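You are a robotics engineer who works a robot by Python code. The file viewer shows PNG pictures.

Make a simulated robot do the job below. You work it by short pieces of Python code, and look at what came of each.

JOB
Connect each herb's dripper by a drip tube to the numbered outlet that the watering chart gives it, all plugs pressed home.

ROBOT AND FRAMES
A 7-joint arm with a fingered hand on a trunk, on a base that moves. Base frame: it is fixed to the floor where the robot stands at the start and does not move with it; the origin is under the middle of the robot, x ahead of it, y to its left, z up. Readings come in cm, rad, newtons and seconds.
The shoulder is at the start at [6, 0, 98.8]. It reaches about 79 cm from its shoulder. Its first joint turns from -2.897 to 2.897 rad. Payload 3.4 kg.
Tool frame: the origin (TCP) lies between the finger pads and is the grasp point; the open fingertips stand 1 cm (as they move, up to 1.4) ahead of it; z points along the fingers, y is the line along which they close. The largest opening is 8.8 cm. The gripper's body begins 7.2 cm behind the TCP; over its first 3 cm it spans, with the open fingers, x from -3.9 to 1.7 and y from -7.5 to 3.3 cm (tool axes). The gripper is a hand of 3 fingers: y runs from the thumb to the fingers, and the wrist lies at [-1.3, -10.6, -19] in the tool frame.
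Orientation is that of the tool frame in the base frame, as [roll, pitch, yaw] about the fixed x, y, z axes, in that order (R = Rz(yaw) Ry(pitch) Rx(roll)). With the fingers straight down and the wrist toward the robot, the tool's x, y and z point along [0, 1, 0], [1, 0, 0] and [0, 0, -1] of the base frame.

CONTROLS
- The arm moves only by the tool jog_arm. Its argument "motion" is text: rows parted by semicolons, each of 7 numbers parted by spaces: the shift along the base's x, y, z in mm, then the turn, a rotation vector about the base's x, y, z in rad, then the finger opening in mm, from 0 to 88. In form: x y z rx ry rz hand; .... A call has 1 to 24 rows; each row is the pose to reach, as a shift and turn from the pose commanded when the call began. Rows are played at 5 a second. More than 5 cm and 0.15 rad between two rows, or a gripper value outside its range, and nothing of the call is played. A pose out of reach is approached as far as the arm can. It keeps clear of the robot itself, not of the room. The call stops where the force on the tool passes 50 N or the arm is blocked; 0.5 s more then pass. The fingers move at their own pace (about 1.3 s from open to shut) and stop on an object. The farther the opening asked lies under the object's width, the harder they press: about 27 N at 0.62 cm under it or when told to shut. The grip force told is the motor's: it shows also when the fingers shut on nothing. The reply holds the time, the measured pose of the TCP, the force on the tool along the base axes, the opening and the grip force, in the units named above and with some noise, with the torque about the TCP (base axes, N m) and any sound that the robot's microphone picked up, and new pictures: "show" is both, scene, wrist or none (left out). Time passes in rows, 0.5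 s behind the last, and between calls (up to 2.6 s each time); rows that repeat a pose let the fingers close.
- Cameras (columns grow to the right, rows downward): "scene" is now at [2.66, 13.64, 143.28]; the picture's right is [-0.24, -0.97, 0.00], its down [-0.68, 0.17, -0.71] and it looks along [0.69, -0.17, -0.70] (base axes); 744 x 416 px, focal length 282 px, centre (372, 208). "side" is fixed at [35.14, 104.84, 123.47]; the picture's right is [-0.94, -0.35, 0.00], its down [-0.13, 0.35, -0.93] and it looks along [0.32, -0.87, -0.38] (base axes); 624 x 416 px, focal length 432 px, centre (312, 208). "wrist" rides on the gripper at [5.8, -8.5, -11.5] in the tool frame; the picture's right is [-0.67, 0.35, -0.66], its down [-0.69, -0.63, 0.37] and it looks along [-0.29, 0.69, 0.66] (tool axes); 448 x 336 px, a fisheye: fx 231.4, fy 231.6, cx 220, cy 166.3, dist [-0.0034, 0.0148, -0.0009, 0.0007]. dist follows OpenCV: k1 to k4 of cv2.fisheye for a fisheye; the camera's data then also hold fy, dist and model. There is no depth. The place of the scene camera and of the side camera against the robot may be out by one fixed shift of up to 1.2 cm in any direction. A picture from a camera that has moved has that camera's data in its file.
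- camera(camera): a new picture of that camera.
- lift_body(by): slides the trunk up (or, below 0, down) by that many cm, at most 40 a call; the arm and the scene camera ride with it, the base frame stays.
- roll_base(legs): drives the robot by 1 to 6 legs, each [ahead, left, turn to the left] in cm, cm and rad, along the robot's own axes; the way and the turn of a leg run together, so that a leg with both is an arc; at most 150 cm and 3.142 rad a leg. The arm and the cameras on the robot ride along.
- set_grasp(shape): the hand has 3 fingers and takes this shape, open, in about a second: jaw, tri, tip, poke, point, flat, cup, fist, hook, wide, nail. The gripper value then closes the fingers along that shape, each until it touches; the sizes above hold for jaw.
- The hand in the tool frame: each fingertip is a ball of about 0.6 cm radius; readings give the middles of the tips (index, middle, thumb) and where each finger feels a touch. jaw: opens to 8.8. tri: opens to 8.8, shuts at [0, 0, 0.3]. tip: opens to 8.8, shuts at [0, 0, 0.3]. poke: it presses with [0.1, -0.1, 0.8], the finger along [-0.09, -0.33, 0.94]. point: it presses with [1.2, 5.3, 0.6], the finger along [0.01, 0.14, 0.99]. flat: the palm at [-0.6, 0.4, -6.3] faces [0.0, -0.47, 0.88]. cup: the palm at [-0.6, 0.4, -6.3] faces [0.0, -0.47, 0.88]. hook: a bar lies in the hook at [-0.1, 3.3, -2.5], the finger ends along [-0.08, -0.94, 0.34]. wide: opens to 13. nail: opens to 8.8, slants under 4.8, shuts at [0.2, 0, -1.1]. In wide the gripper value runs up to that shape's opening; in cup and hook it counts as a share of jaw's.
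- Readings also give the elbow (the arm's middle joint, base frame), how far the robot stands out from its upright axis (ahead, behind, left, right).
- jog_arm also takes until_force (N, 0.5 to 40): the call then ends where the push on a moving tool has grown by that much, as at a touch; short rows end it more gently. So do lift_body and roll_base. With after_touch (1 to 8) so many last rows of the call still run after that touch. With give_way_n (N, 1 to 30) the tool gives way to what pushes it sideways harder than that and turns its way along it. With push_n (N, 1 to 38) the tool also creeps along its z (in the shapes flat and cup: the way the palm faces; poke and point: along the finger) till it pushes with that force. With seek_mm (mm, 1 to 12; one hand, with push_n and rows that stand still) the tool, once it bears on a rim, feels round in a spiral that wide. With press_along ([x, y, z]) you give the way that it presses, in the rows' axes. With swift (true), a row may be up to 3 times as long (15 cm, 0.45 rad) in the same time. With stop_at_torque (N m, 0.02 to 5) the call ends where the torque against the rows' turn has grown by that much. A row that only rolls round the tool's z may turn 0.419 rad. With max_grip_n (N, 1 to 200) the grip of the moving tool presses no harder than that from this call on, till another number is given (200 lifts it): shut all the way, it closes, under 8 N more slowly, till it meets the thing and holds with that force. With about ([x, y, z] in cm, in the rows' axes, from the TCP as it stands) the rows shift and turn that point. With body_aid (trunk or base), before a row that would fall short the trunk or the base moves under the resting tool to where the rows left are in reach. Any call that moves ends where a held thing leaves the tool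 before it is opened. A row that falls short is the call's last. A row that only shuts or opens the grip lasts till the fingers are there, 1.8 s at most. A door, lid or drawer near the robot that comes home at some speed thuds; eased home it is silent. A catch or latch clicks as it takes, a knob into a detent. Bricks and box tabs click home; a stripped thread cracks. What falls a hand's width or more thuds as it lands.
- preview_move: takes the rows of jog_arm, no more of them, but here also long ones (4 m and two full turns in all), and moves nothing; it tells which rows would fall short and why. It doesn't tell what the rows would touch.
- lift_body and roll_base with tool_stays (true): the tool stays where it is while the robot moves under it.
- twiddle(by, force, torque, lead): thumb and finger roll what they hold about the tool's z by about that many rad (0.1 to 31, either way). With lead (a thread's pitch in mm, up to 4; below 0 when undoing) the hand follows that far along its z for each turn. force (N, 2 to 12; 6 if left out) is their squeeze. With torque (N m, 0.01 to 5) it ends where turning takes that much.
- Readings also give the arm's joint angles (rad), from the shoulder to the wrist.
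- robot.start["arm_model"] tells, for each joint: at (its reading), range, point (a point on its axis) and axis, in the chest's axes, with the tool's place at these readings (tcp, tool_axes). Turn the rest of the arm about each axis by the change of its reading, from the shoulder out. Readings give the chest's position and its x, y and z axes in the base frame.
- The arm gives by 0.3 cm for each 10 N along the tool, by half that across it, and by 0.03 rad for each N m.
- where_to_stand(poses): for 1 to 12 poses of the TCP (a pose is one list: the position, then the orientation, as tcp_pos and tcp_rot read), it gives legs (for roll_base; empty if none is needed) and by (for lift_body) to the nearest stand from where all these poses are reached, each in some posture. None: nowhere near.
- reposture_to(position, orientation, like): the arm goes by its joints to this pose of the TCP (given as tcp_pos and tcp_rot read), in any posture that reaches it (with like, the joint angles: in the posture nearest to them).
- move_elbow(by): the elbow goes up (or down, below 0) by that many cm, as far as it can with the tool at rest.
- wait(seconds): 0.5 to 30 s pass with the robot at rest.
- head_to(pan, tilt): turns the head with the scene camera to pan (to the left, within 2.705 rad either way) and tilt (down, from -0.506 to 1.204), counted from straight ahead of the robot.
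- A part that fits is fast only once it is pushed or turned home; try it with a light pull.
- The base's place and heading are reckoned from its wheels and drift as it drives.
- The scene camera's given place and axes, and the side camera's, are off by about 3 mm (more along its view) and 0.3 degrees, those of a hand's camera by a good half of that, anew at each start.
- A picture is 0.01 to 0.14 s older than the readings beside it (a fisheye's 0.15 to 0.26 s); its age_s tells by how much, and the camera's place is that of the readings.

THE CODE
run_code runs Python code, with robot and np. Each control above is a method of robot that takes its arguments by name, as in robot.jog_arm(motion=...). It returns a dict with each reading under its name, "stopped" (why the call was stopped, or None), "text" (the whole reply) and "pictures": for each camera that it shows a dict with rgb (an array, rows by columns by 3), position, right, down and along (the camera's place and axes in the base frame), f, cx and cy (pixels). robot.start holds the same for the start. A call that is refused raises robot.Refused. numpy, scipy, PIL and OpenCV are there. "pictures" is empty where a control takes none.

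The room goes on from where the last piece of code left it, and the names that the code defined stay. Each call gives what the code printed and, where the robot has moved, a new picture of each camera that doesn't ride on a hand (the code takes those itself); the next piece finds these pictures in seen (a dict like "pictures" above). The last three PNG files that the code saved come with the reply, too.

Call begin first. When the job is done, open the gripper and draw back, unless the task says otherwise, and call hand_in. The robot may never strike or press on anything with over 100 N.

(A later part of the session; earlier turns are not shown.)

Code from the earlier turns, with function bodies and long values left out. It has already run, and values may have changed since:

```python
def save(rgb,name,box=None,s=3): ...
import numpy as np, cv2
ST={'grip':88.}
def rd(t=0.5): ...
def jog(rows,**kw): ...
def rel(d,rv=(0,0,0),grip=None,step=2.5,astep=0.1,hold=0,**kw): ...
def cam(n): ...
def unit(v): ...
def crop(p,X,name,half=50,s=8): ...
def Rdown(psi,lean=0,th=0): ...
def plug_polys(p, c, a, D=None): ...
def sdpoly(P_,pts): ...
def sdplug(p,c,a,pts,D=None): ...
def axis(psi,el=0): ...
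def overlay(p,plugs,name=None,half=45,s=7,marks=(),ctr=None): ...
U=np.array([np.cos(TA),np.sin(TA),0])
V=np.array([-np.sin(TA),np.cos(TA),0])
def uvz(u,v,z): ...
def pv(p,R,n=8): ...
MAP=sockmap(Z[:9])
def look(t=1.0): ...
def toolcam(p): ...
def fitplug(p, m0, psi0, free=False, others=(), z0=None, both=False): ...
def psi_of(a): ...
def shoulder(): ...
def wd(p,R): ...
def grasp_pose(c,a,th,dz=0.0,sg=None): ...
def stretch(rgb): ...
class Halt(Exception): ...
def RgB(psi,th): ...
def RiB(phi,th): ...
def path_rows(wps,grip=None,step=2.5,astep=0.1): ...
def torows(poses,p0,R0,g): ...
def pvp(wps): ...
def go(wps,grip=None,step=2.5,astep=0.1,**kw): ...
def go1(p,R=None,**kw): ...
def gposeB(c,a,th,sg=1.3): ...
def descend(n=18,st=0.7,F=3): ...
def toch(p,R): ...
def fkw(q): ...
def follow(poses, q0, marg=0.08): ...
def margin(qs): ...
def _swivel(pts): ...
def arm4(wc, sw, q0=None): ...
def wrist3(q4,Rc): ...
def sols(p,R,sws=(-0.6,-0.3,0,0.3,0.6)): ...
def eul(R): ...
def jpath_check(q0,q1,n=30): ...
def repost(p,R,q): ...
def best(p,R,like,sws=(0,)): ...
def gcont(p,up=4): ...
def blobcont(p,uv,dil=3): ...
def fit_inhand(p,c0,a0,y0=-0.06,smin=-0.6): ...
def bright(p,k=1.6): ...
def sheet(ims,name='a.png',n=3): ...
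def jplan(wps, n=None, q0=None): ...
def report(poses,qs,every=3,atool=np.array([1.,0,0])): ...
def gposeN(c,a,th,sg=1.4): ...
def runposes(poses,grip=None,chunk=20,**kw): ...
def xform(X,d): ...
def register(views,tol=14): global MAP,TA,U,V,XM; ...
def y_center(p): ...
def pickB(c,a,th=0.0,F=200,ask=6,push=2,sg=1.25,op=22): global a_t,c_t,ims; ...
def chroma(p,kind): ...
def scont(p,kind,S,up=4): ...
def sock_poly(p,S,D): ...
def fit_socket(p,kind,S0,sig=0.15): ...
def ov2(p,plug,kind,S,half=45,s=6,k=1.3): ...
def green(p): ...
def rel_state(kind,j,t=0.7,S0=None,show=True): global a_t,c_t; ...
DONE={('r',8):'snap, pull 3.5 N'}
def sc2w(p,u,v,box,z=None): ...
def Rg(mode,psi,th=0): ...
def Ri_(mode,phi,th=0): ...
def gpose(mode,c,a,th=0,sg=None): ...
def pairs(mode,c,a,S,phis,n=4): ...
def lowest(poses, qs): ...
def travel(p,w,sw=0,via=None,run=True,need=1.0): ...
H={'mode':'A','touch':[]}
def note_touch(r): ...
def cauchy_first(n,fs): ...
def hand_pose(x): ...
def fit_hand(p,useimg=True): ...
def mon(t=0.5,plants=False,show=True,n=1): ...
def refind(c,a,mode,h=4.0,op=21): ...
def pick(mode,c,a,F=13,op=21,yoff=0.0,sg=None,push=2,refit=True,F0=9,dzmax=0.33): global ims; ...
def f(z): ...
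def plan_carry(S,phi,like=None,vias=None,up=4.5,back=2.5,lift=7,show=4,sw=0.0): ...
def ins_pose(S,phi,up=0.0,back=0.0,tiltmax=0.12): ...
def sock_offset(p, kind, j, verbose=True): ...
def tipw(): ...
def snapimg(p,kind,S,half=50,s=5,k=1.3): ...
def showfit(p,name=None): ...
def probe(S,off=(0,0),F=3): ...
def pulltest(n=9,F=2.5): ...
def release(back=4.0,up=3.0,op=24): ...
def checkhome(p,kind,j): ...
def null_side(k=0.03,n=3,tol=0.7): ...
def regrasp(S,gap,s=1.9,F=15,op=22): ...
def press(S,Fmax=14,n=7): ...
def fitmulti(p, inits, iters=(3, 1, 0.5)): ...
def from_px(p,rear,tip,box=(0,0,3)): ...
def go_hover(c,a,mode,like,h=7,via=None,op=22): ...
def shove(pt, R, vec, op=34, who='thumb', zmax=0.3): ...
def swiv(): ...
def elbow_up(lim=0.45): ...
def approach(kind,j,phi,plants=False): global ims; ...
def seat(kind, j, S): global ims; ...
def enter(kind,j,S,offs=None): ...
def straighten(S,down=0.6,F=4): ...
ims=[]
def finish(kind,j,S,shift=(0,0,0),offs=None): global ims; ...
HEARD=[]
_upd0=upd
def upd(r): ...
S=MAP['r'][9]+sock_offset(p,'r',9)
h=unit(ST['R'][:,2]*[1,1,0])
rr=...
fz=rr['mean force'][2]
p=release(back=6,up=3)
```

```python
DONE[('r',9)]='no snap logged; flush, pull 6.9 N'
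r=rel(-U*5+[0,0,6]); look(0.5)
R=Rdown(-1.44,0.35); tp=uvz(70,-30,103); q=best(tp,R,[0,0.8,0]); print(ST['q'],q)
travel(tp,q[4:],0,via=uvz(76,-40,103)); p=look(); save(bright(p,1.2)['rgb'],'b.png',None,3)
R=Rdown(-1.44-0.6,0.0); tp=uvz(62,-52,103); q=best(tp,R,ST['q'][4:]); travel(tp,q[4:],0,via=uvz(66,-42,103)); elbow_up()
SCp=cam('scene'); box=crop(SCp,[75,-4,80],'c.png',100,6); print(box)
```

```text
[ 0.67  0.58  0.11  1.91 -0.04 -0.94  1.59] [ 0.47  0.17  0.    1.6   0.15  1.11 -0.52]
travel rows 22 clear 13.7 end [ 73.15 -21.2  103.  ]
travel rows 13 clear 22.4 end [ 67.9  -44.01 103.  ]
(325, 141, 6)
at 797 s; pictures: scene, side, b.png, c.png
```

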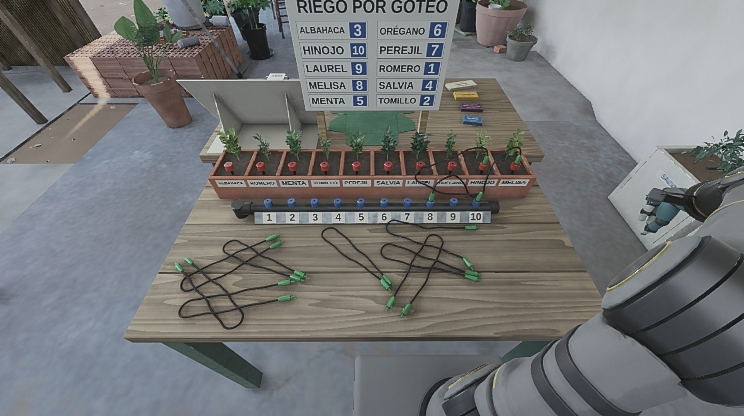

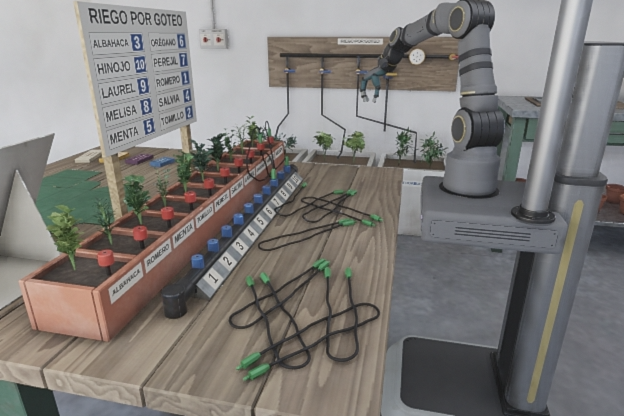

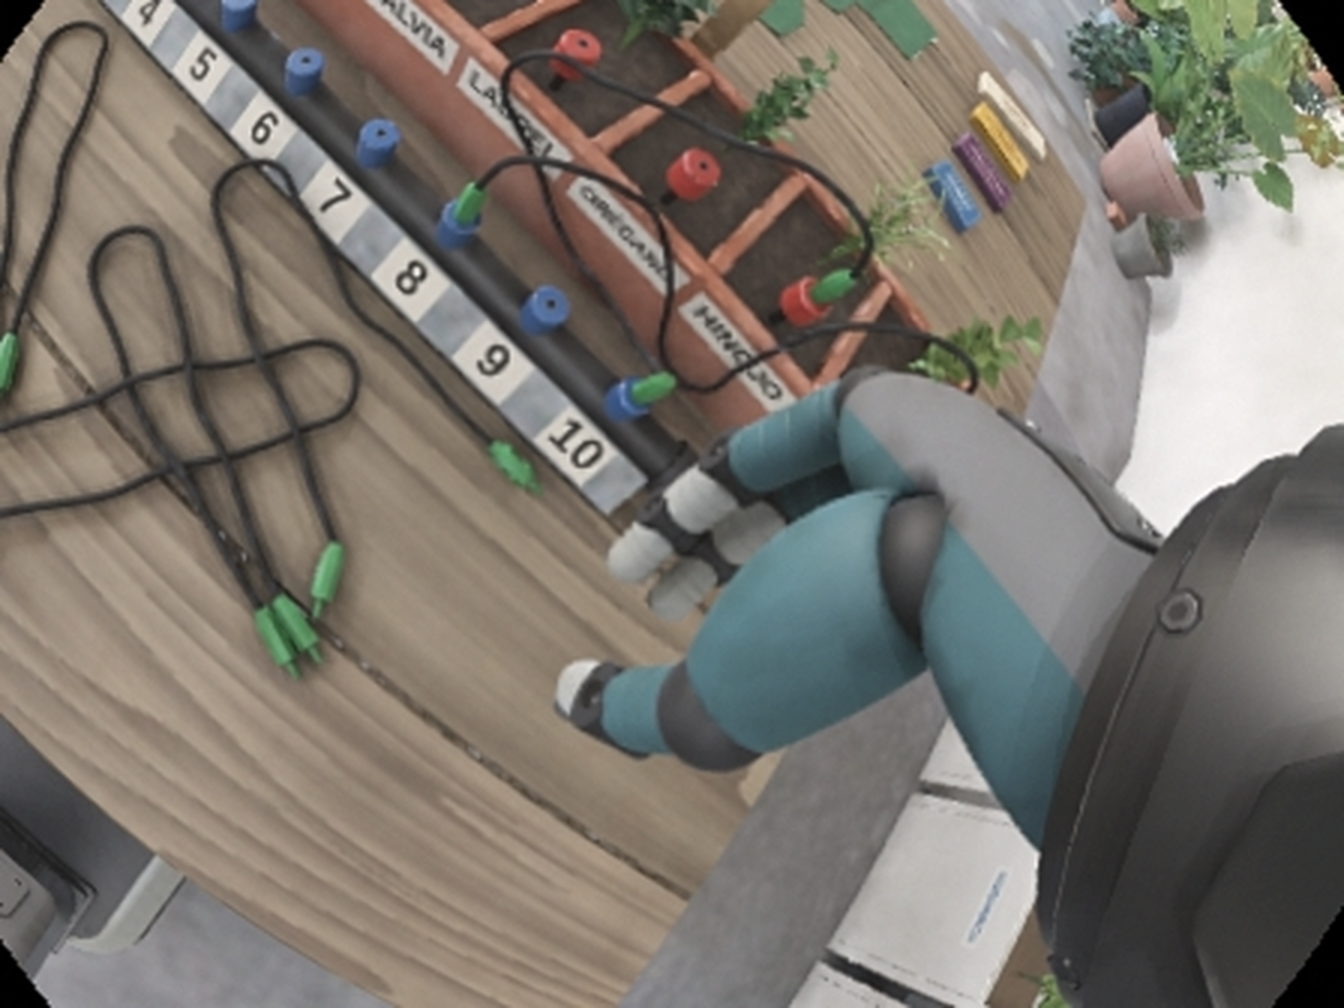

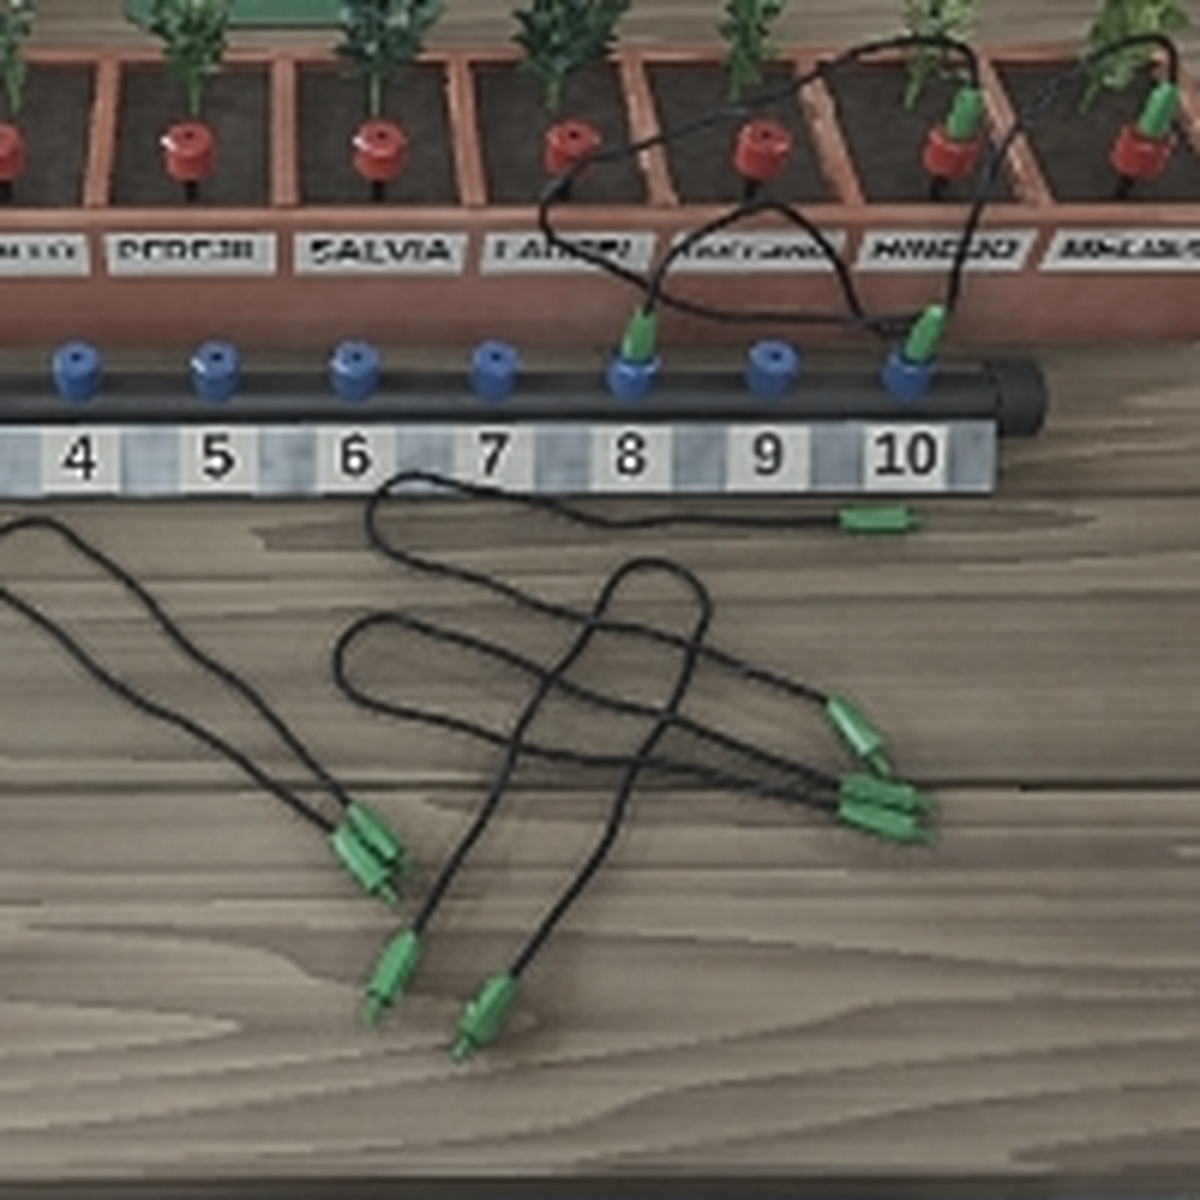

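```python
import inspect
w=look()
print(ST['p'],ST['grip'])
sc=cam('scene'); sd=cam('side')
```

```text
[ 68.02 -43.85 102.94] 24
at 798 s; pictures: scene, side
```

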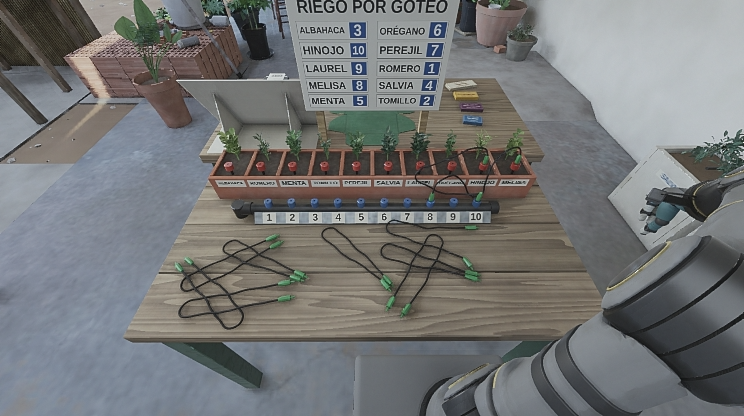

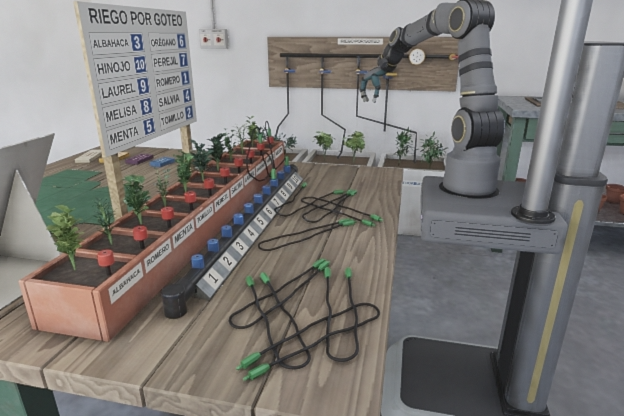

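```python
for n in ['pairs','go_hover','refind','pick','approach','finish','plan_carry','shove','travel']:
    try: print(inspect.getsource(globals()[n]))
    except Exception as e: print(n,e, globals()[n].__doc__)
SCp=sc
save(sc['rgb'],'a.png',(310,130,540,330),6)
```

```text
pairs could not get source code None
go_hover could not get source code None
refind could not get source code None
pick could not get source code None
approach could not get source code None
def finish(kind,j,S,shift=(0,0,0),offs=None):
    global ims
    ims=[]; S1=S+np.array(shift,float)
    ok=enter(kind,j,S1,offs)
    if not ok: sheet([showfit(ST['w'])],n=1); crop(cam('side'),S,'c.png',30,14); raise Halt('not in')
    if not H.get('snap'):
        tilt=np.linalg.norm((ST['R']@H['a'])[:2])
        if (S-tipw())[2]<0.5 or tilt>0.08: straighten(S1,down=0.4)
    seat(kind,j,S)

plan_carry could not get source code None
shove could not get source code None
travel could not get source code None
at 798 s; pictures: a.png
```

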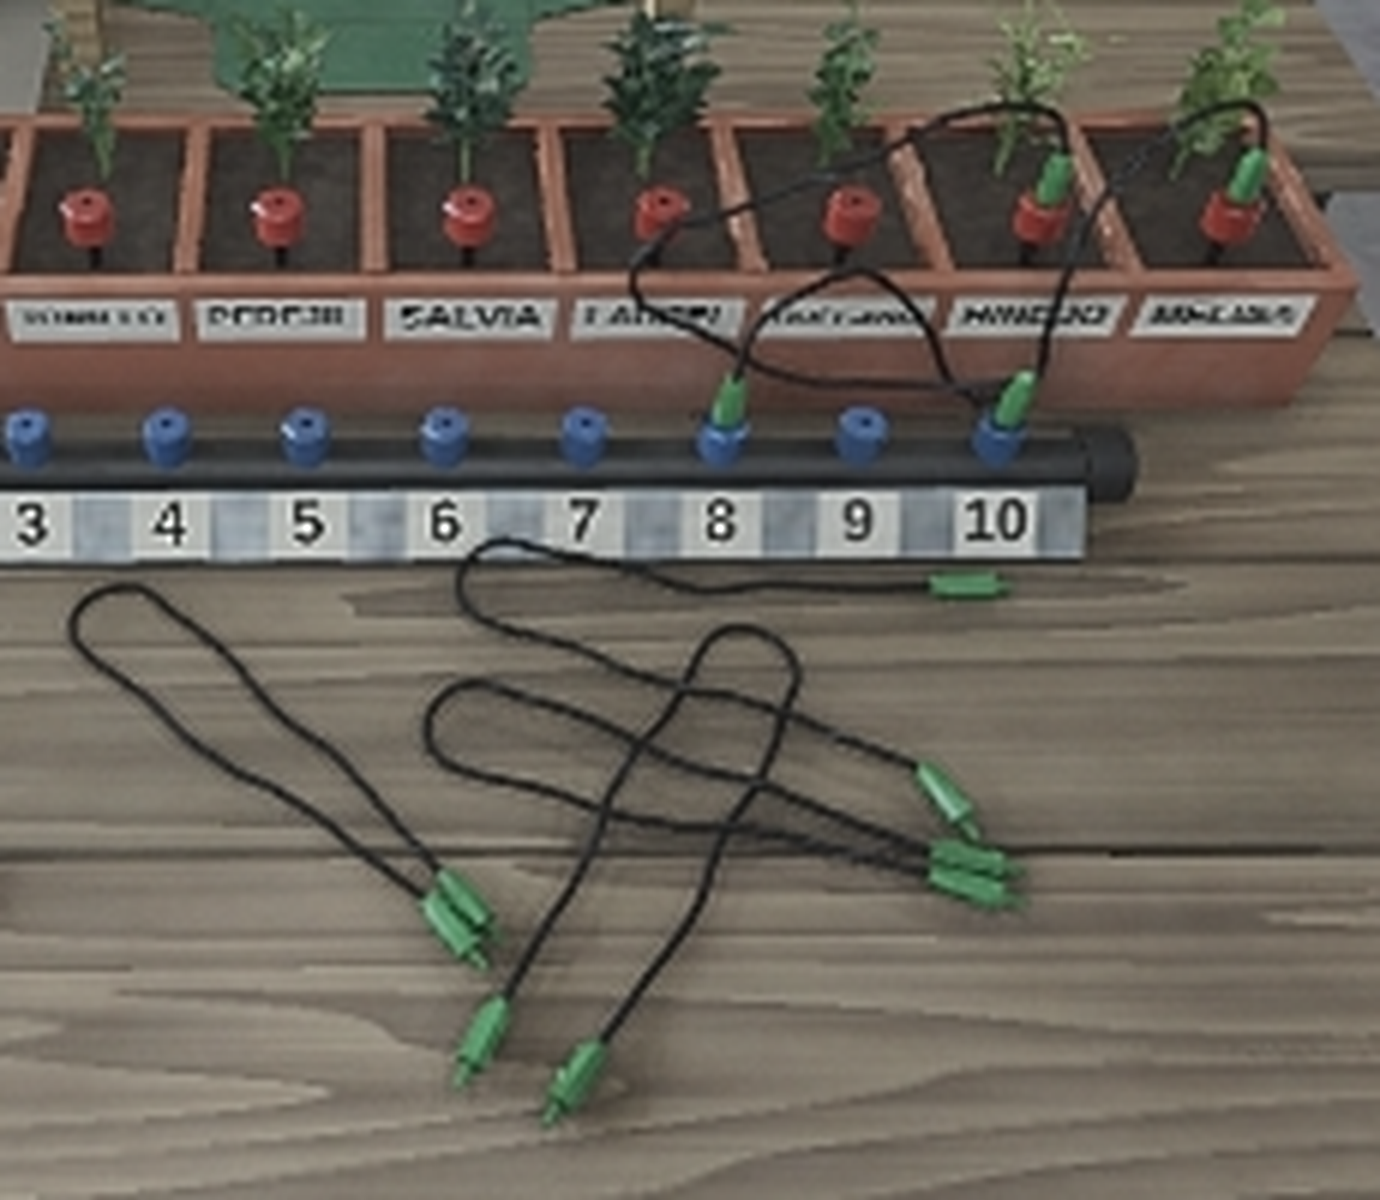

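```python
box=(310,130,6)
P8a=from_px(SCp,(500,1000),(460,1085),box); P8b=from_px(SCp,(598,1045),(548,1122),box)
print(P8a,P8b)
for nm,(c,a) in (('a',P8a),('b',P8b)):
    print(nm,c,np.degrees(psi_of(a)))
    o=pairs('A',c,a,MAP['b'][8],[0.0,0.15,0.3])
    print(o[:1] if o else o)
print(ST['q'], ST['r'].keys())
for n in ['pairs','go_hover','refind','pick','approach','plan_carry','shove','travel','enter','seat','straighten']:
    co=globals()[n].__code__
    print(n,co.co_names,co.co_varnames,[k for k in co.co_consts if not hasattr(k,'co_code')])
```

```text
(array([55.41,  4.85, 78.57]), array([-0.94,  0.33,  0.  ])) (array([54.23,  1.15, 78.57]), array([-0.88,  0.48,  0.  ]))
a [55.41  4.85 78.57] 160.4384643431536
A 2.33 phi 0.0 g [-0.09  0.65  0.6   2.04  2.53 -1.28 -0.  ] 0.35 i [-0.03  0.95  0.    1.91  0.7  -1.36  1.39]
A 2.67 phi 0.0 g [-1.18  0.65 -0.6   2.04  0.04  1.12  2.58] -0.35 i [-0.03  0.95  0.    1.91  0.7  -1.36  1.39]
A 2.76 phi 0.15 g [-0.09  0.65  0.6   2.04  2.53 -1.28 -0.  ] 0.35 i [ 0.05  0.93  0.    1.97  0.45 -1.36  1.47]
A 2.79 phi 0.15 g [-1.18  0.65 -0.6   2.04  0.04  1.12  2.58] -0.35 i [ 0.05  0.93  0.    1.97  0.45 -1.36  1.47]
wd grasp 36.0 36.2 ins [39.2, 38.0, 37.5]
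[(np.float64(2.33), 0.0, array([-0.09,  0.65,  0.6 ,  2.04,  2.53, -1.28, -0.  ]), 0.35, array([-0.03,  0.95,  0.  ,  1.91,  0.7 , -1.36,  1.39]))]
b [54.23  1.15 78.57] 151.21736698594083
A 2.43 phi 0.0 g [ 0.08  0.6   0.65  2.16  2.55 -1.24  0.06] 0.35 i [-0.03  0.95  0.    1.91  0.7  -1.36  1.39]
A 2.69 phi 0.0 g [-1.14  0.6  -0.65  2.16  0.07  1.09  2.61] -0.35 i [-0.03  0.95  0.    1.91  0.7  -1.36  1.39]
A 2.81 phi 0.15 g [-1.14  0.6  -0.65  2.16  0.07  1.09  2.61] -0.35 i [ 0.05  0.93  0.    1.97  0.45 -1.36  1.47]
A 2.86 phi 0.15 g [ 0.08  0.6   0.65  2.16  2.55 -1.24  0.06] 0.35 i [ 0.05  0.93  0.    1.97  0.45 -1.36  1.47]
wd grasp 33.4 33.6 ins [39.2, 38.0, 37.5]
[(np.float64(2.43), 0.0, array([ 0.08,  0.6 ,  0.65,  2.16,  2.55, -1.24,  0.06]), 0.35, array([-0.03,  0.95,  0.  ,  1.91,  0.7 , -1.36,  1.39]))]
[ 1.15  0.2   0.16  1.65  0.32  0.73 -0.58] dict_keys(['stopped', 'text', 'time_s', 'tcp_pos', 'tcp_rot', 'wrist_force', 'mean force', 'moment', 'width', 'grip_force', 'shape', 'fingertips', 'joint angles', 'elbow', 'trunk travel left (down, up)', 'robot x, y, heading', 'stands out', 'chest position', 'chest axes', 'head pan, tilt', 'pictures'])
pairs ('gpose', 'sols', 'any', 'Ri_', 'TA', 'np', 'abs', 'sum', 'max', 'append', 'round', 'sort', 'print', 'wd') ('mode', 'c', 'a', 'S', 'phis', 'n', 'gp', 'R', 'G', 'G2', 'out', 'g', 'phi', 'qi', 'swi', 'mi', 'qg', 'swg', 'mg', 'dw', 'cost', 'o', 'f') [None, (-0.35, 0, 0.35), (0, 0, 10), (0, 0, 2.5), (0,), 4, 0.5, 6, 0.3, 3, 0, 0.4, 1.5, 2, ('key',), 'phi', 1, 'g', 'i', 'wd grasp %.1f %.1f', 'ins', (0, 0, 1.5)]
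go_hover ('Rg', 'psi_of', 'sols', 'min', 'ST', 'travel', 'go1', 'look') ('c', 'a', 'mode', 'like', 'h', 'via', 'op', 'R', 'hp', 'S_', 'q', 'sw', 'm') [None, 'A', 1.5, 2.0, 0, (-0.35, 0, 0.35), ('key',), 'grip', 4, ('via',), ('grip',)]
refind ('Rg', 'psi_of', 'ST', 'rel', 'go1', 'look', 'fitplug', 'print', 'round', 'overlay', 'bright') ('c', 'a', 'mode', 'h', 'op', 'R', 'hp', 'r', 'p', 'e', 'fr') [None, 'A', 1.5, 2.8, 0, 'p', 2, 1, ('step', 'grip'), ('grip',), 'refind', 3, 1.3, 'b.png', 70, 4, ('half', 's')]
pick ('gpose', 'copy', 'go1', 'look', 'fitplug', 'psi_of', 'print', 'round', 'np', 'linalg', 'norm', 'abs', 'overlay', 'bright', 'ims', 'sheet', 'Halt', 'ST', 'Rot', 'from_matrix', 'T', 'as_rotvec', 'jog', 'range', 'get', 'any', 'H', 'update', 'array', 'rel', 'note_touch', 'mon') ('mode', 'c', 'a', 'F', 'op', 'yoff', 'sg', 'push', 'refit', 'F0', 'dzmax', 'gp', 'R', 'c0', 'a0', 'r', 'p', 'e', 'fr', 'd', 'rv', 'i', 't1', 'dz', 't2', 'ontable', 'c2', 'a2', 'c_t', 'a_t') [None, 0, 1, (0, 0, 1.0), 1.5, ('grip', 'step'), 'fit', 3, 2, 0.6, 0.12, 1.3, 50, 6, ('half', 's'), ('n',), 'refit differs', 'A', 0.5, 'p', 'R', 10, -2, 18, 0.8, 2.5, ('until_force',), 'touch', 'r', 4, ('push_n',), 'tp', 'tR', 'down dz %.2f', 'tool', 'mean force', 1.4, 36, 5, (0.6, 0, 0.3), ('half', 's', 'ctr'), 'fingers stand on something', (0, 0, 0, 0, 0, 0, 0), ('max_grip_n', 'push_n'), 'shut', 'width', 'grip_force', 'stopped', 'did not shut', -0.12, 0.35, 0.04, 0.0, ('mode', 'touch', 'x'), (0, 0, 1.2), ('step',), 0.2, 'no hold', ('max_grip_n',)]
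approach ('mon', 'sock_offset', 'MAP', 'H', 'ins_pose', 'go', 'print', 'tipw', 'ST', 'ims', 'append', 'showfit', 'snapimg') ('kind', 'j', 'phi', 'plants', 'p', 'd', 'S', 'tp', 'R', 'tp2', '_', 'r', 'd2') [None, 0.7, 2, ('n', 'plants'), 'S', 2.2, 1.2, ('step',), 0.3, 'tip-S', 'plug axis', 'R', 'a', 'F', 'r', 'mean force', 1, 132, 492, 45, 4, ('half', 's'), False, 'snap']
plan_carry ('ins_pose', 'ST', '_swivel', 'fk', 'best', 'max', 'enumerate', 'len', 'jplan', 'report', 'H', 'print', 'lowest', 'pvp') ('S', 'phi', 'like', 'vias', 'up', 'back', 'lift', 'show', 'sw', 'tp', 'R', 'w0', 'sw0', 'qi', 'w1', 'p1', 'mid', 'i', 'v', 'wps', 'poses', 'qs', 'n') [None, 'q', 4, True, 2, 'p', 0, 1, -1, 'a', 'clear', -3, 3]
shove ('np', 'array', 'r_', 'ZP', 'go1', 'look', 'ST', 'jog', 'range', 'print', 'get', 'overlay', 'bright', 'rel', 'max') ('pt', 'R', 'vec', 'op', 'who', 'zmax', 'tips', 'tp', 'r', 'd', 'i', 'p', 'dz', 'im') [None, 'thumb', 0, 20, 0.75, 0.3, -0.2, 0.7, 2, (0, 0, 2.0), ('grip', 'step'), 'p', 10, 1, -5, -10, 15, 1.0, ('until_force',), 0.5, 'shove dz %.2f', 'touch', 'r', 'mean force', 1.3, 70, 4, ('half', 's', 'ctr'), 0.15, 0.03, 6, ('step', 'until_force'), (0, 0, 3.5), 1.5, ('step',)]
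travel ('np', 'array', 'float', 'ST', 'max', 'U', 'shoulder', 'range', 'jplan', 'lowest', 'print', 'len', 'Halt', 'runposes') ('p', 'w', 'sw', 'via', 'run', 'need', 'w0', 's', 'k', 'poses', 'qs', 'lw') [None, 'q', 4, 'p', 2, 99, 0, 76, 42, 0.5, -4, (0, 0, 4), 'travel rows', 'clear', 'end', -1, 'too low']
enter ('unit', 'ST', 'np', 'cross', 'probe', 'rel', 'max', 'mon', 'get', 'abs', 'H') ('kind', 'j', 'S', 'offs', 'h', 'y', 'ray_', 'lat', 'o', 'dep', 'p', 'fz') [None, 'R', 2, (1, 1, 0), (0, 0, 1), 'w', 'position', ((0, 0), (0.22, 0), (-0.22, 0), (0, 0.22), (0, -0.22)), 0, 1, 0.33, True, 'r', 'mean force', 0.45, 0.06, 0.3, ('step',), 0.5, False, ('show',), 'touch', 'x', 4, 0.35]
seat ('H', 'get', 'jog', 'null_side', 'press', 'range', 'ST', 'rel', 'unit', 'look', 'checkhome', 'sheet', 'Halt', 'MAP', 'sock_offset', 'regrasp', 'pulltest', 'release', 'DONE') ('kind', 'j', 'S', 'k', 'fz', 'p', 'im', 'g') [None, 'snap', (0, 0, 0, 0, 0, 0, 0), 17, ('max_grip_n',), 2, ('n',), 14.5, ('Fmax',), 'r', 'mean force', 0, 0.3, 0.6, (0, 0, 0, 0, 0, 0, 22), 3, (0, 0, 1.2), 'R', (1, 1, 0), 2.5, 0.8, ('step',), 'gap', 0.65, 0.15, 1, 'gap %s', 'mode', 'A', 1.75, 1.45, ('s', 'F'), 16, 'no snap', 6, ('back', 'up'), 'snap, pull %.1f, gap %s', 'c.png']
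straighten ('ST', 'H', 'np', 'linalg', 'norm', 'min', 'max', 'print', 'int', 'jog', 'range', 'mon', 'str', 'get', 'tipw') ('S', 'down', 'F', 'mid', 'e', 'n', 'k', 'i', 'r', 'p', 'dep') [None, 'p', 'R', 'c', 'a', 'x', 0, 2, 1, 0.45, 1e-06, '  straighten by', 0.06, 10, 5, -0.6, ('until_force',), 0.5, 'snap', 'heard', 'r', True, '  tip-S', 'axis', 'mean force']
at 798 s; pictures: none, as the robot has not moved
```

```python
c,a=P8b
go_hover(c,a,'A',np.array([2.55,-1.24,0.06]),h=7)
print(ST['q'],ST['p'])
c,a=refind(c,a,'A')
save(bright(ST['w'])['rgb'] if isinstance(bright(ST['w']),dict) else bright(ST['w']),'a.png',None,2)
```

```text
travel rows 32 clear 7.7 end [52.92  1.87 85.57]
[ 0.26  0.4   0.94  2.21  2.7  -1.39  0.04] [52.87  1.97 85.59]
refind [54.08  0.74 78.57] 2.623 0.18 1.0
at 809 s; pictures: scene, side, b.png, a.png
```

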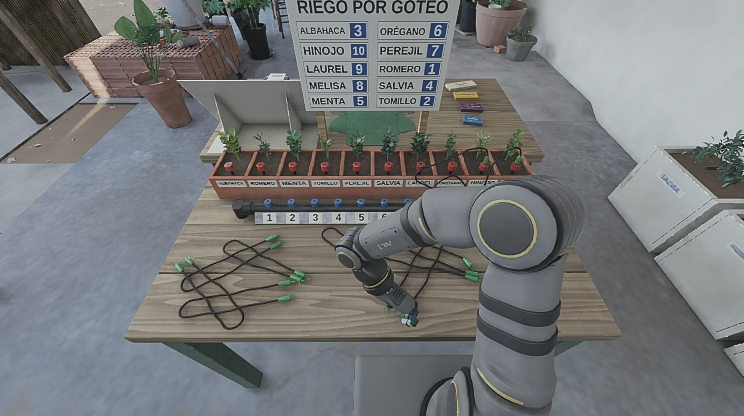

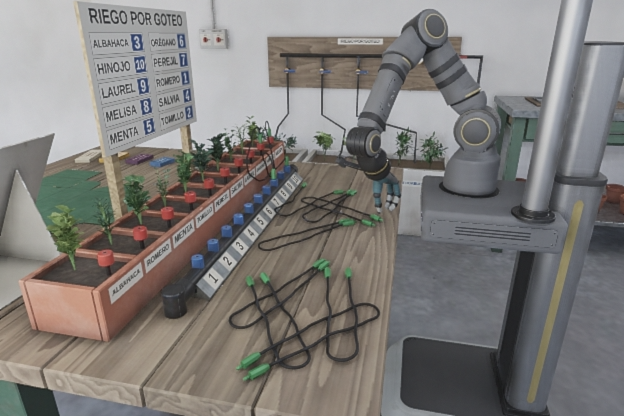

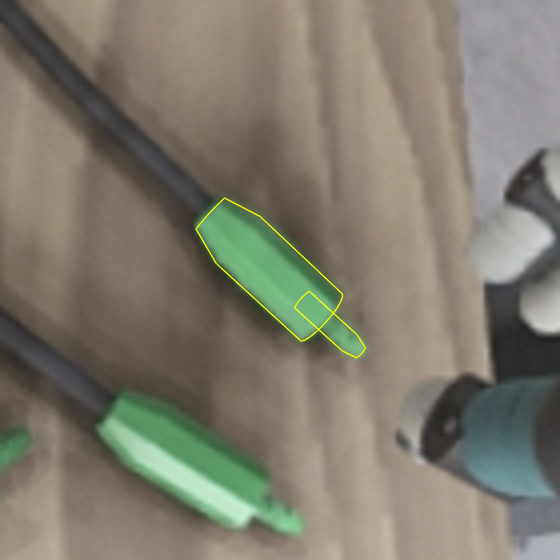

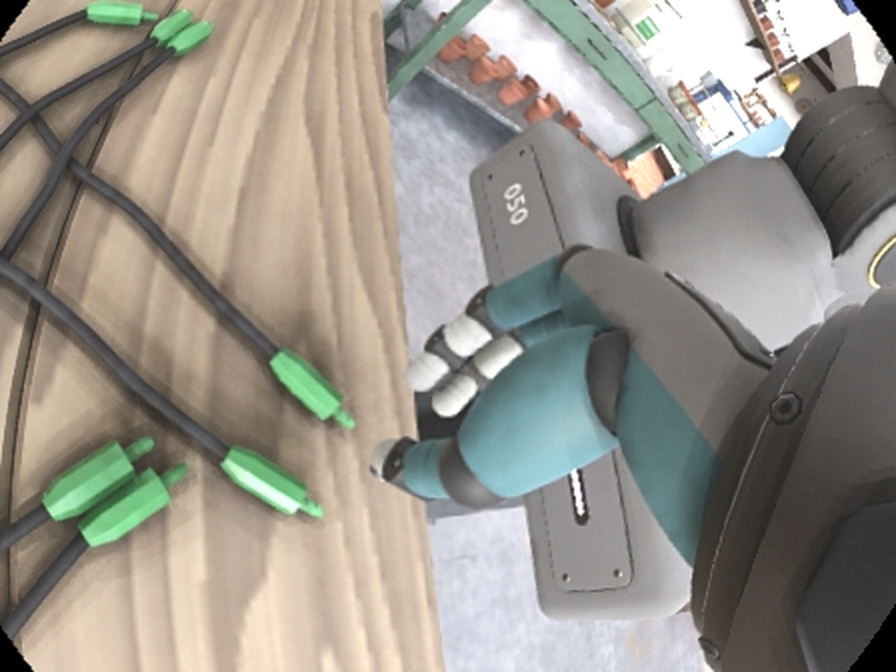

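```python
ims=[]
pick('A',c,a)
print(H)
sheet(ims+[showfit(ST['w'])],n=3)
S=MAP['b'][8]
poses=plan_carry(S,0.1)
```

```text
fit [-0.04  0.03  0.  ] -0.001 0.3 0.65
down dz 0.14 tool [-1.63  0.04  0.44] [-1.  0. -0.] [-0.26, 0.17, 1.45] [None, None, [0.34, -1.97, 1.02]] [None, None, [0.3, -1.99, 0.98]]
shut 0.88 8.8 [[0.48, 0.69, 0.41], [-0.87, 0.63, 0.4], [0.0, -0.69, 0.29]] None
t 818 w 0.85 g 9.1 x [ 1.68  0.03  0.48  0.04  0.05 -0.05] tip [-2.75 -0.09  0.33] (0.13, 55, np.float64(0.05), np.float64(0.05)) 
t 820 w 0.79 g 13.1 x [ 1.73  0.03  0.54  0.06  0.12 -0.09] tip [-2.79 -0.13  0.21] (0.15, 53, np.float64(0.05), np.float64(0.08)) 
{'mode': 'A', 'touch': [array([[ 0.5 ,  0.73,  0.38],
       [-0.95,  0.65,  0.45],
       [ 0.01, -0.58,  0.42]]), array([[ 0.55,  0.68,  0.4 ],
       [-0.84,  0.61,  0.43],
       [ 0.07, -0.57,  0.45]]), array([[ 0.45,  0.71,  0.42],
       [-0.91,  0.53,  0.34],
       [-0.03, -0.56,  0.39]]), array([[ 0.44,  0.74,  0.4 ],
       [-0.78,  0.59,  0.41],
       [-0.04, -0.53,  0.33]]), array([[ 0.51,  0.66,  0.41],
       [-0.84,  0.6 ,  0.38],
       [-0.01, -0.57,  0.41]])], 'x': array([ 1.73,  0.03,  0.54,  0.06,  0.12, -0.09]), 'c': array([-1.72, -0.07,  0.34]), 'a': array([-0.99, -0.06, -0.12]), 'tip': array([-2.79, -0.13,  0.21]), 'q': (0.15, 53, np.float64(0.05), np.float64(0.08)), 'cs': array([[194.12, 192.38],
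       [193.38, 192.88],
       [187.38, 200.38],
       [186.88, 201.12],
       [187.12, 201.88],
       [187.38, 202.62],
       [187.88, 203.38],
       [188.12, 204.12],
       [188.62, 204.88],
       [189.12, 205.62],
       [189.62, 206.38],
       [190.12, 207.12],
       [190.62, 207.88],
       [191.12, 208.62],
       [191.88, 209.38],
       [214.12, 210.12],
       [214.88, 210.38],
       [215.62, 210.38],
       [216.38, 210.38],
       [217.12, 210.12],
       [217.88, 209.38],
       [217.62, 208.62],
       [217.12, 207.88],
       [216.38, 207.12],
       [215.62, 206.62],
       [214.88, 205.88],
       [214.12, 205.12],
       [213.38, 204.38],
       [212.88, 203.88],
       [212.12, 203.38],
       [211.38, 202.62],
       [210.62, 202.12],
       [209.88, 201.38],
       [209.12, 200.62],
       [208.38, 199.88],
       [207.62, 199.38],
       [206.88, 198.88],
       [206.12, 198.12],
       [205.38, 197.88],
       [204.62, 197.38],
       [203.88, 196.88],
       [203.12, 196.38],
       [202.38, 195.88],
       [201.62, 195.62],
       [200.88, 195.38],
       [200.12, 195.12],
       [199.38, 194.62],
       [198.62, 194.12],
       [197.88, 193.62],
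       [197.12, 193.12],
       [196.38, 192.88],
       [195.62, 192.62],
       [194.88, 192.38]]), 'snap': False, 'S': array([ 99.81, -30.67,  90.48]), 'gap': 0.05}
Traceback (most recent call last):
  File "code98", line 5, in <module>
    sheet(ims+[showfit(ST['w'])],n=3)
    ~~~~~^^^^^^^^^^^^^^^^^^^^^^^^^^^^
ValueError: all the input array dimensions except for the concatenation axis must match exactly, but along dimension 0, the array at index 0 has size 624 and the array at index 1 has size 360
at 820 s; pictures: scene, side
```

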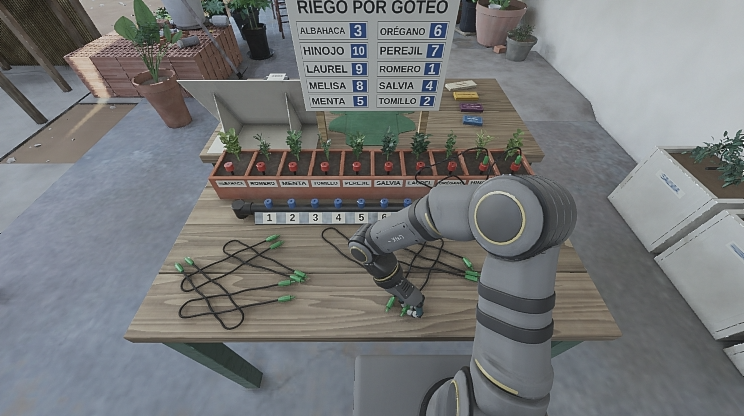

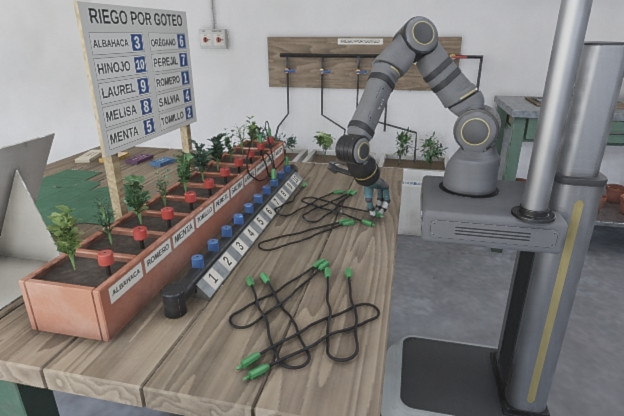

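```python
import cv2
from PIL import Image
def sheet(ims,name='a.png',n=3):
    ims=[np.asarray(i) for i in ims]
    if not ims: return
    ims=[cv2.resize(i.astype(np.uint8),(int(i.shape[1]*400/i.shape[0]),400),interpolation=cv2.INTER_AREA) if i.shape[0]!=400 else i.astype(np.uint8) for i in ims]
    rows=[np.hstack(ims[i:i+n]) for i in range(0,len(ims),n)]
    W=max(r.shape[1] for r in rows)
    rows=[np.pad(r,((0,0),(0,W-r.shape[1]),(0,0))) for r in rows]
    Image.fromarray(np.vstack(rows)).save(name)
sheet([showfit(ST['w'])],n=1)
S=MAP['b'][8]
poses=plan_carry(S,0.1)
print(len(poses)); 
for p_,R_ in poses[::3]: print(np.round([p_@U,p_@V,p_[2]],1), np.round(R_@H['a'],2), np.round(R_[:,2],2))
```

```text
0 [55.61 -0.09 81.95] plug [-0.84  0.53  0.1 ] low 81.0 [ 0.31  0.53  0.89  2.21  2.52 -1.3   0.09]
4 [56.85 -0.68 87.63] plug [-0.88  0.47 -0.08] low 86.6 [ 0.89  0.38  1.53  2.36  2.43 -1.3   0.15]
8 [62.27 -3.07 89.98] plug [-0.83  0.32 -0.46] low 89.2 [ 0.83  0.31  1.51  2.44  2.07 -1.32  0.39]
12 [67.7  -5.46 92.33] plug [-0.66  0.18 -0.73] low 91.7 [ 0.54  0.27  1.13  2.48  1.7  -1.33  0.64]
16 [73.12 -7.85 93.14] plug [-0.48  0.06 -0.88] low 92.6 [ 0.09  0.34  0.52  2.45  1.34 -1.34  0.88]
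20 [ 78.54 -10.24  92.41] plug [-0.32 -0.01 -0.95] low 89.4 [-0.04  0.51  0.18  2.35  0.97 -1.35  1.12]
24 [ 83.96 -12.62  91.68] plug [-0.16 -0.01 -0.99] low 85.8 [ 0.01  0.69  0.03  2.2   0.61 -1.37  1.36]
25 [ 85.31 -13.22  91.5 ] plug [-0.12 -0.   -0.99] low 84.9 [ 0.04  0.74  0.    2.14  0.52 -1.37  1.42]
clear 4.3
every row is in reach
26
[55.2 -6.9 82. ] [-0.84  0.53  0.1 ] [ 0.04  0.02 -1.  ]
[55.1 -6.9 87. ] [-0.86  0.5   0.03] [ 0.17  0.13 -0.98]
[58.9 -9.2 88.8] [-0.87  0.39 -0.28] [ 0.44  0.02 -0.9 ]
[ 62.7 -11.4  90.6] [-0.79  0.28 -0.54] [ 0.65 -0.05 -0.76]
[ 66.5 -13.7  92.3] [-0.66  0.18 -0.73] [ 0.81 -0.07 -0.58]
[ 70.3 -16.   93.3] [-0.51  0.09 -0.85] [ 0.91 -0.06 -0.42]
[ 74.1 -18.3  92.8] [-0.4   0.01 -0.92] [ 0.96 -0.02 -0.29]
[ 78.  -20.5  92.2] [-0.28 -0.02 -0.96] [ 0.98  0.07 -0.16]
[ 81.8 -22.8  91.7] [-0.16 -0.01 -0.99] [ 0.98  0.18 -0.04]
at 820 s; pictures: scene, side, a.png
```

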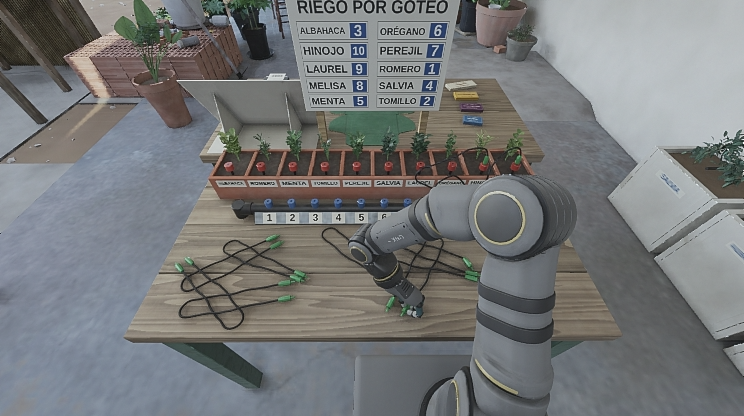

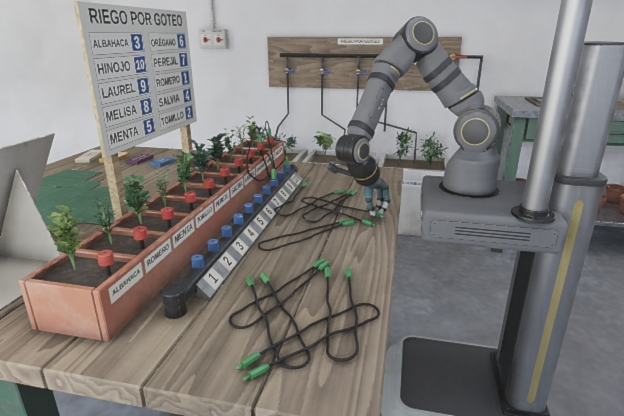

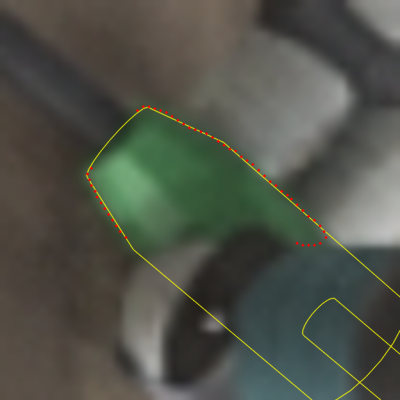

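```python
runposes(poses)
ims=[]
p=mon()
sheet([showfit(ST['w']),ST['w']['rgb']],n=2)
```

```text
t 827 w 0.75 g 12.6 x [ 1.66  0.01  0.76  0.05  0.18 -0.04] tip [-2.7  -0.12  0.27] (0.68, 61, np.float64(0.04), np.float64(0.06))
at 827 s; pictures: scene, side, a.png
```

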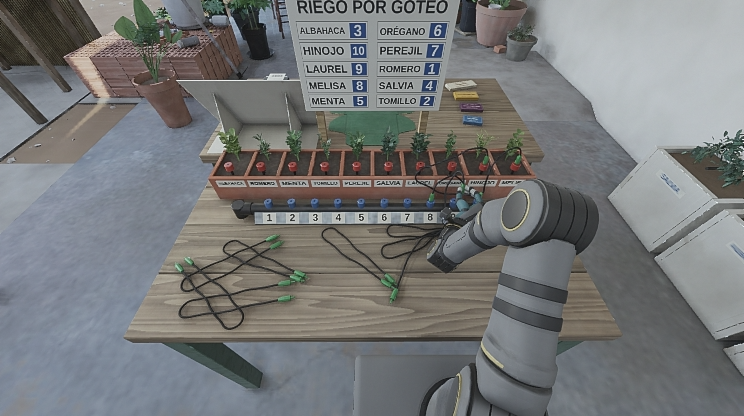

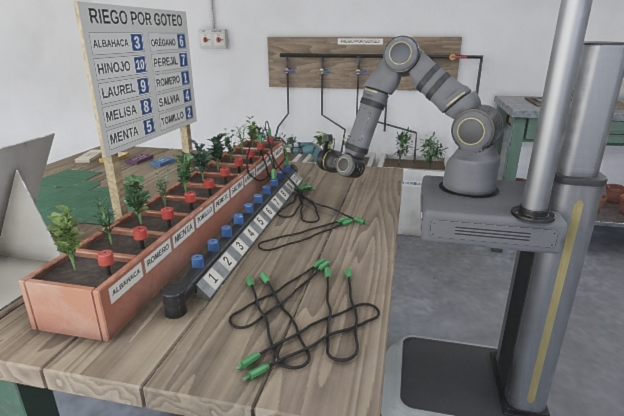

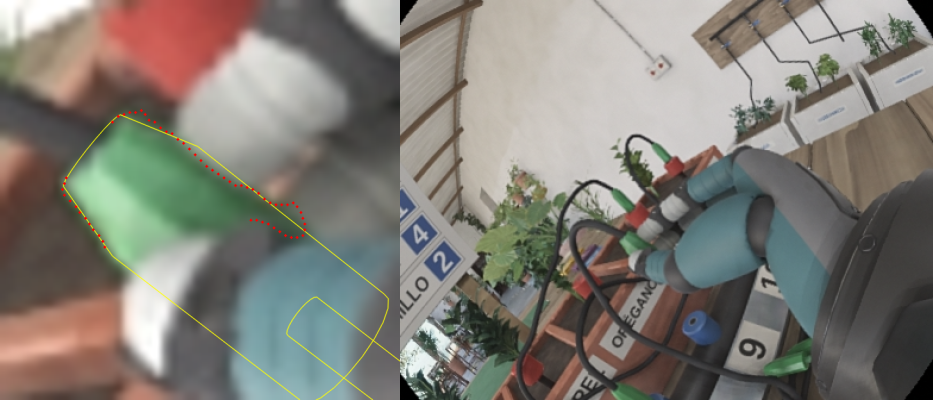

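```python
ims=[]
S=approach('b',8,0.1)
sheet(ims,n=3)
```

```text
t 830 w 0.75 g 12.7 x [ 1.65 -0.01  0.74  0.04  0.18 -0.  ] tip [-2.69 -0.13  0.25] (0.55, 63, np.float64(0.02), np.float64(0.04)) 
   offset [-0.03  0.15 -0.11] holes ['b8'] outlines ['b8'] 0.18
t 833 w 0.62 g 12.9 x [ 1.69 -0.03  0.76  0.03  0.14 -0.06] tip [-2.75 -0.11  0.36] (0.55, 55, np.float64(0.0), np.float64(0.01)) 
   offset [-0.12  0.13 -0.13] holes [] outlines ['b8', 'b9', 'r6', 'r7'] 0.66
tip-S [-0.06  0.04  0.75] plug axis [-0.14 -0.04 -0.99] F [0.07, 0.12, 0.04]
at 833 s; pictures: scene, side, a.png
```

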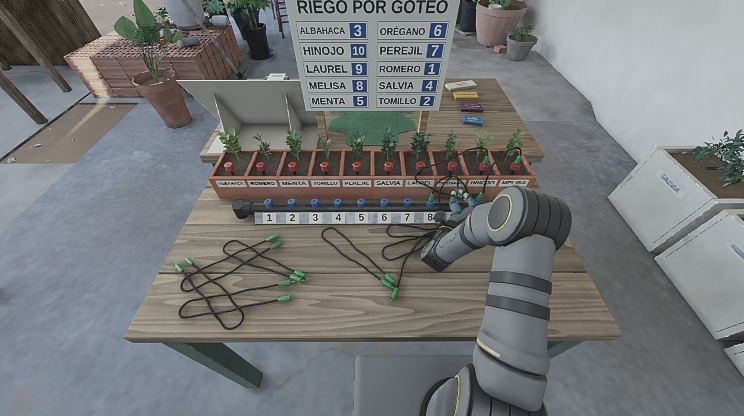

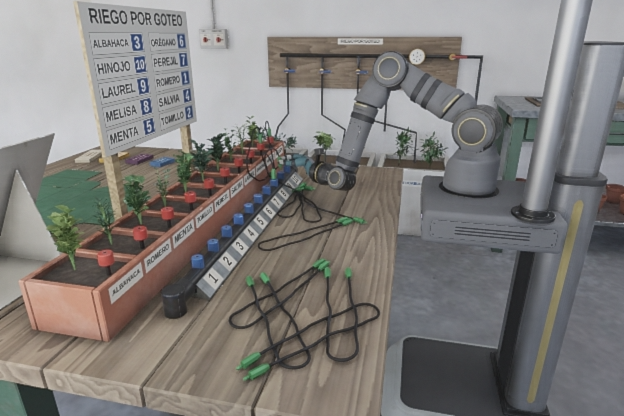

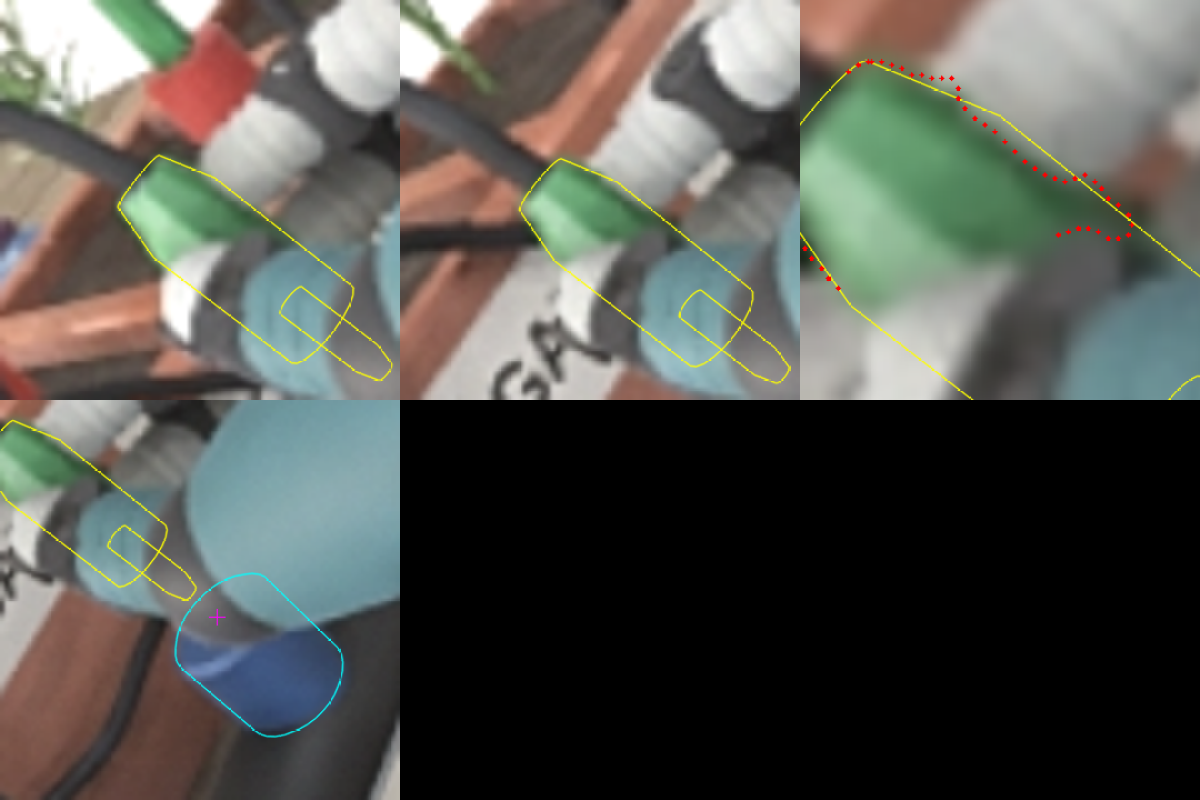

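```python
finish('b',8,S)
print(DONE, HEARD[-3:])
```

```text
probe off [0. 0.] -> tip-S [-0.02 -0.07 -0.83] F [-0.67, 0.36, 0.07] w 0.02 no touch  
  straighten by [-0.37 -0.03]
t 840 w 0.02 g 6.6 x [ 1.1  -0.07  1.3  -0.03  0.57 -0.06] tip [-1.89 -0.01  0.22] (1.72, 54, np.float64(0.0), np.float64(0.01)) ('TOUCH', None)
  tip-S [-0.12 -0.1   0.01] axis [-0.47 -0.17 -0.86] [0.05, -0.5, -0.15]
  side force [-0.26 -0.35  0.  ]
  press [-0.25 -0.23  0.06] depth 0.10 0.02 [] NO TOUCH
gap of b 8 = None
Traceback (most recent call last):
  File "code102", line 2, in <module>
    finish('b',8,S)
    ~~~~~~^^^^^^^^^
  File "code90", line 10, in finish
    seat(kind,j,S)
    ~~~~^^^^^^^^^^
Halt: gap None
at 852 s; pictures: scene, side, a.png
```

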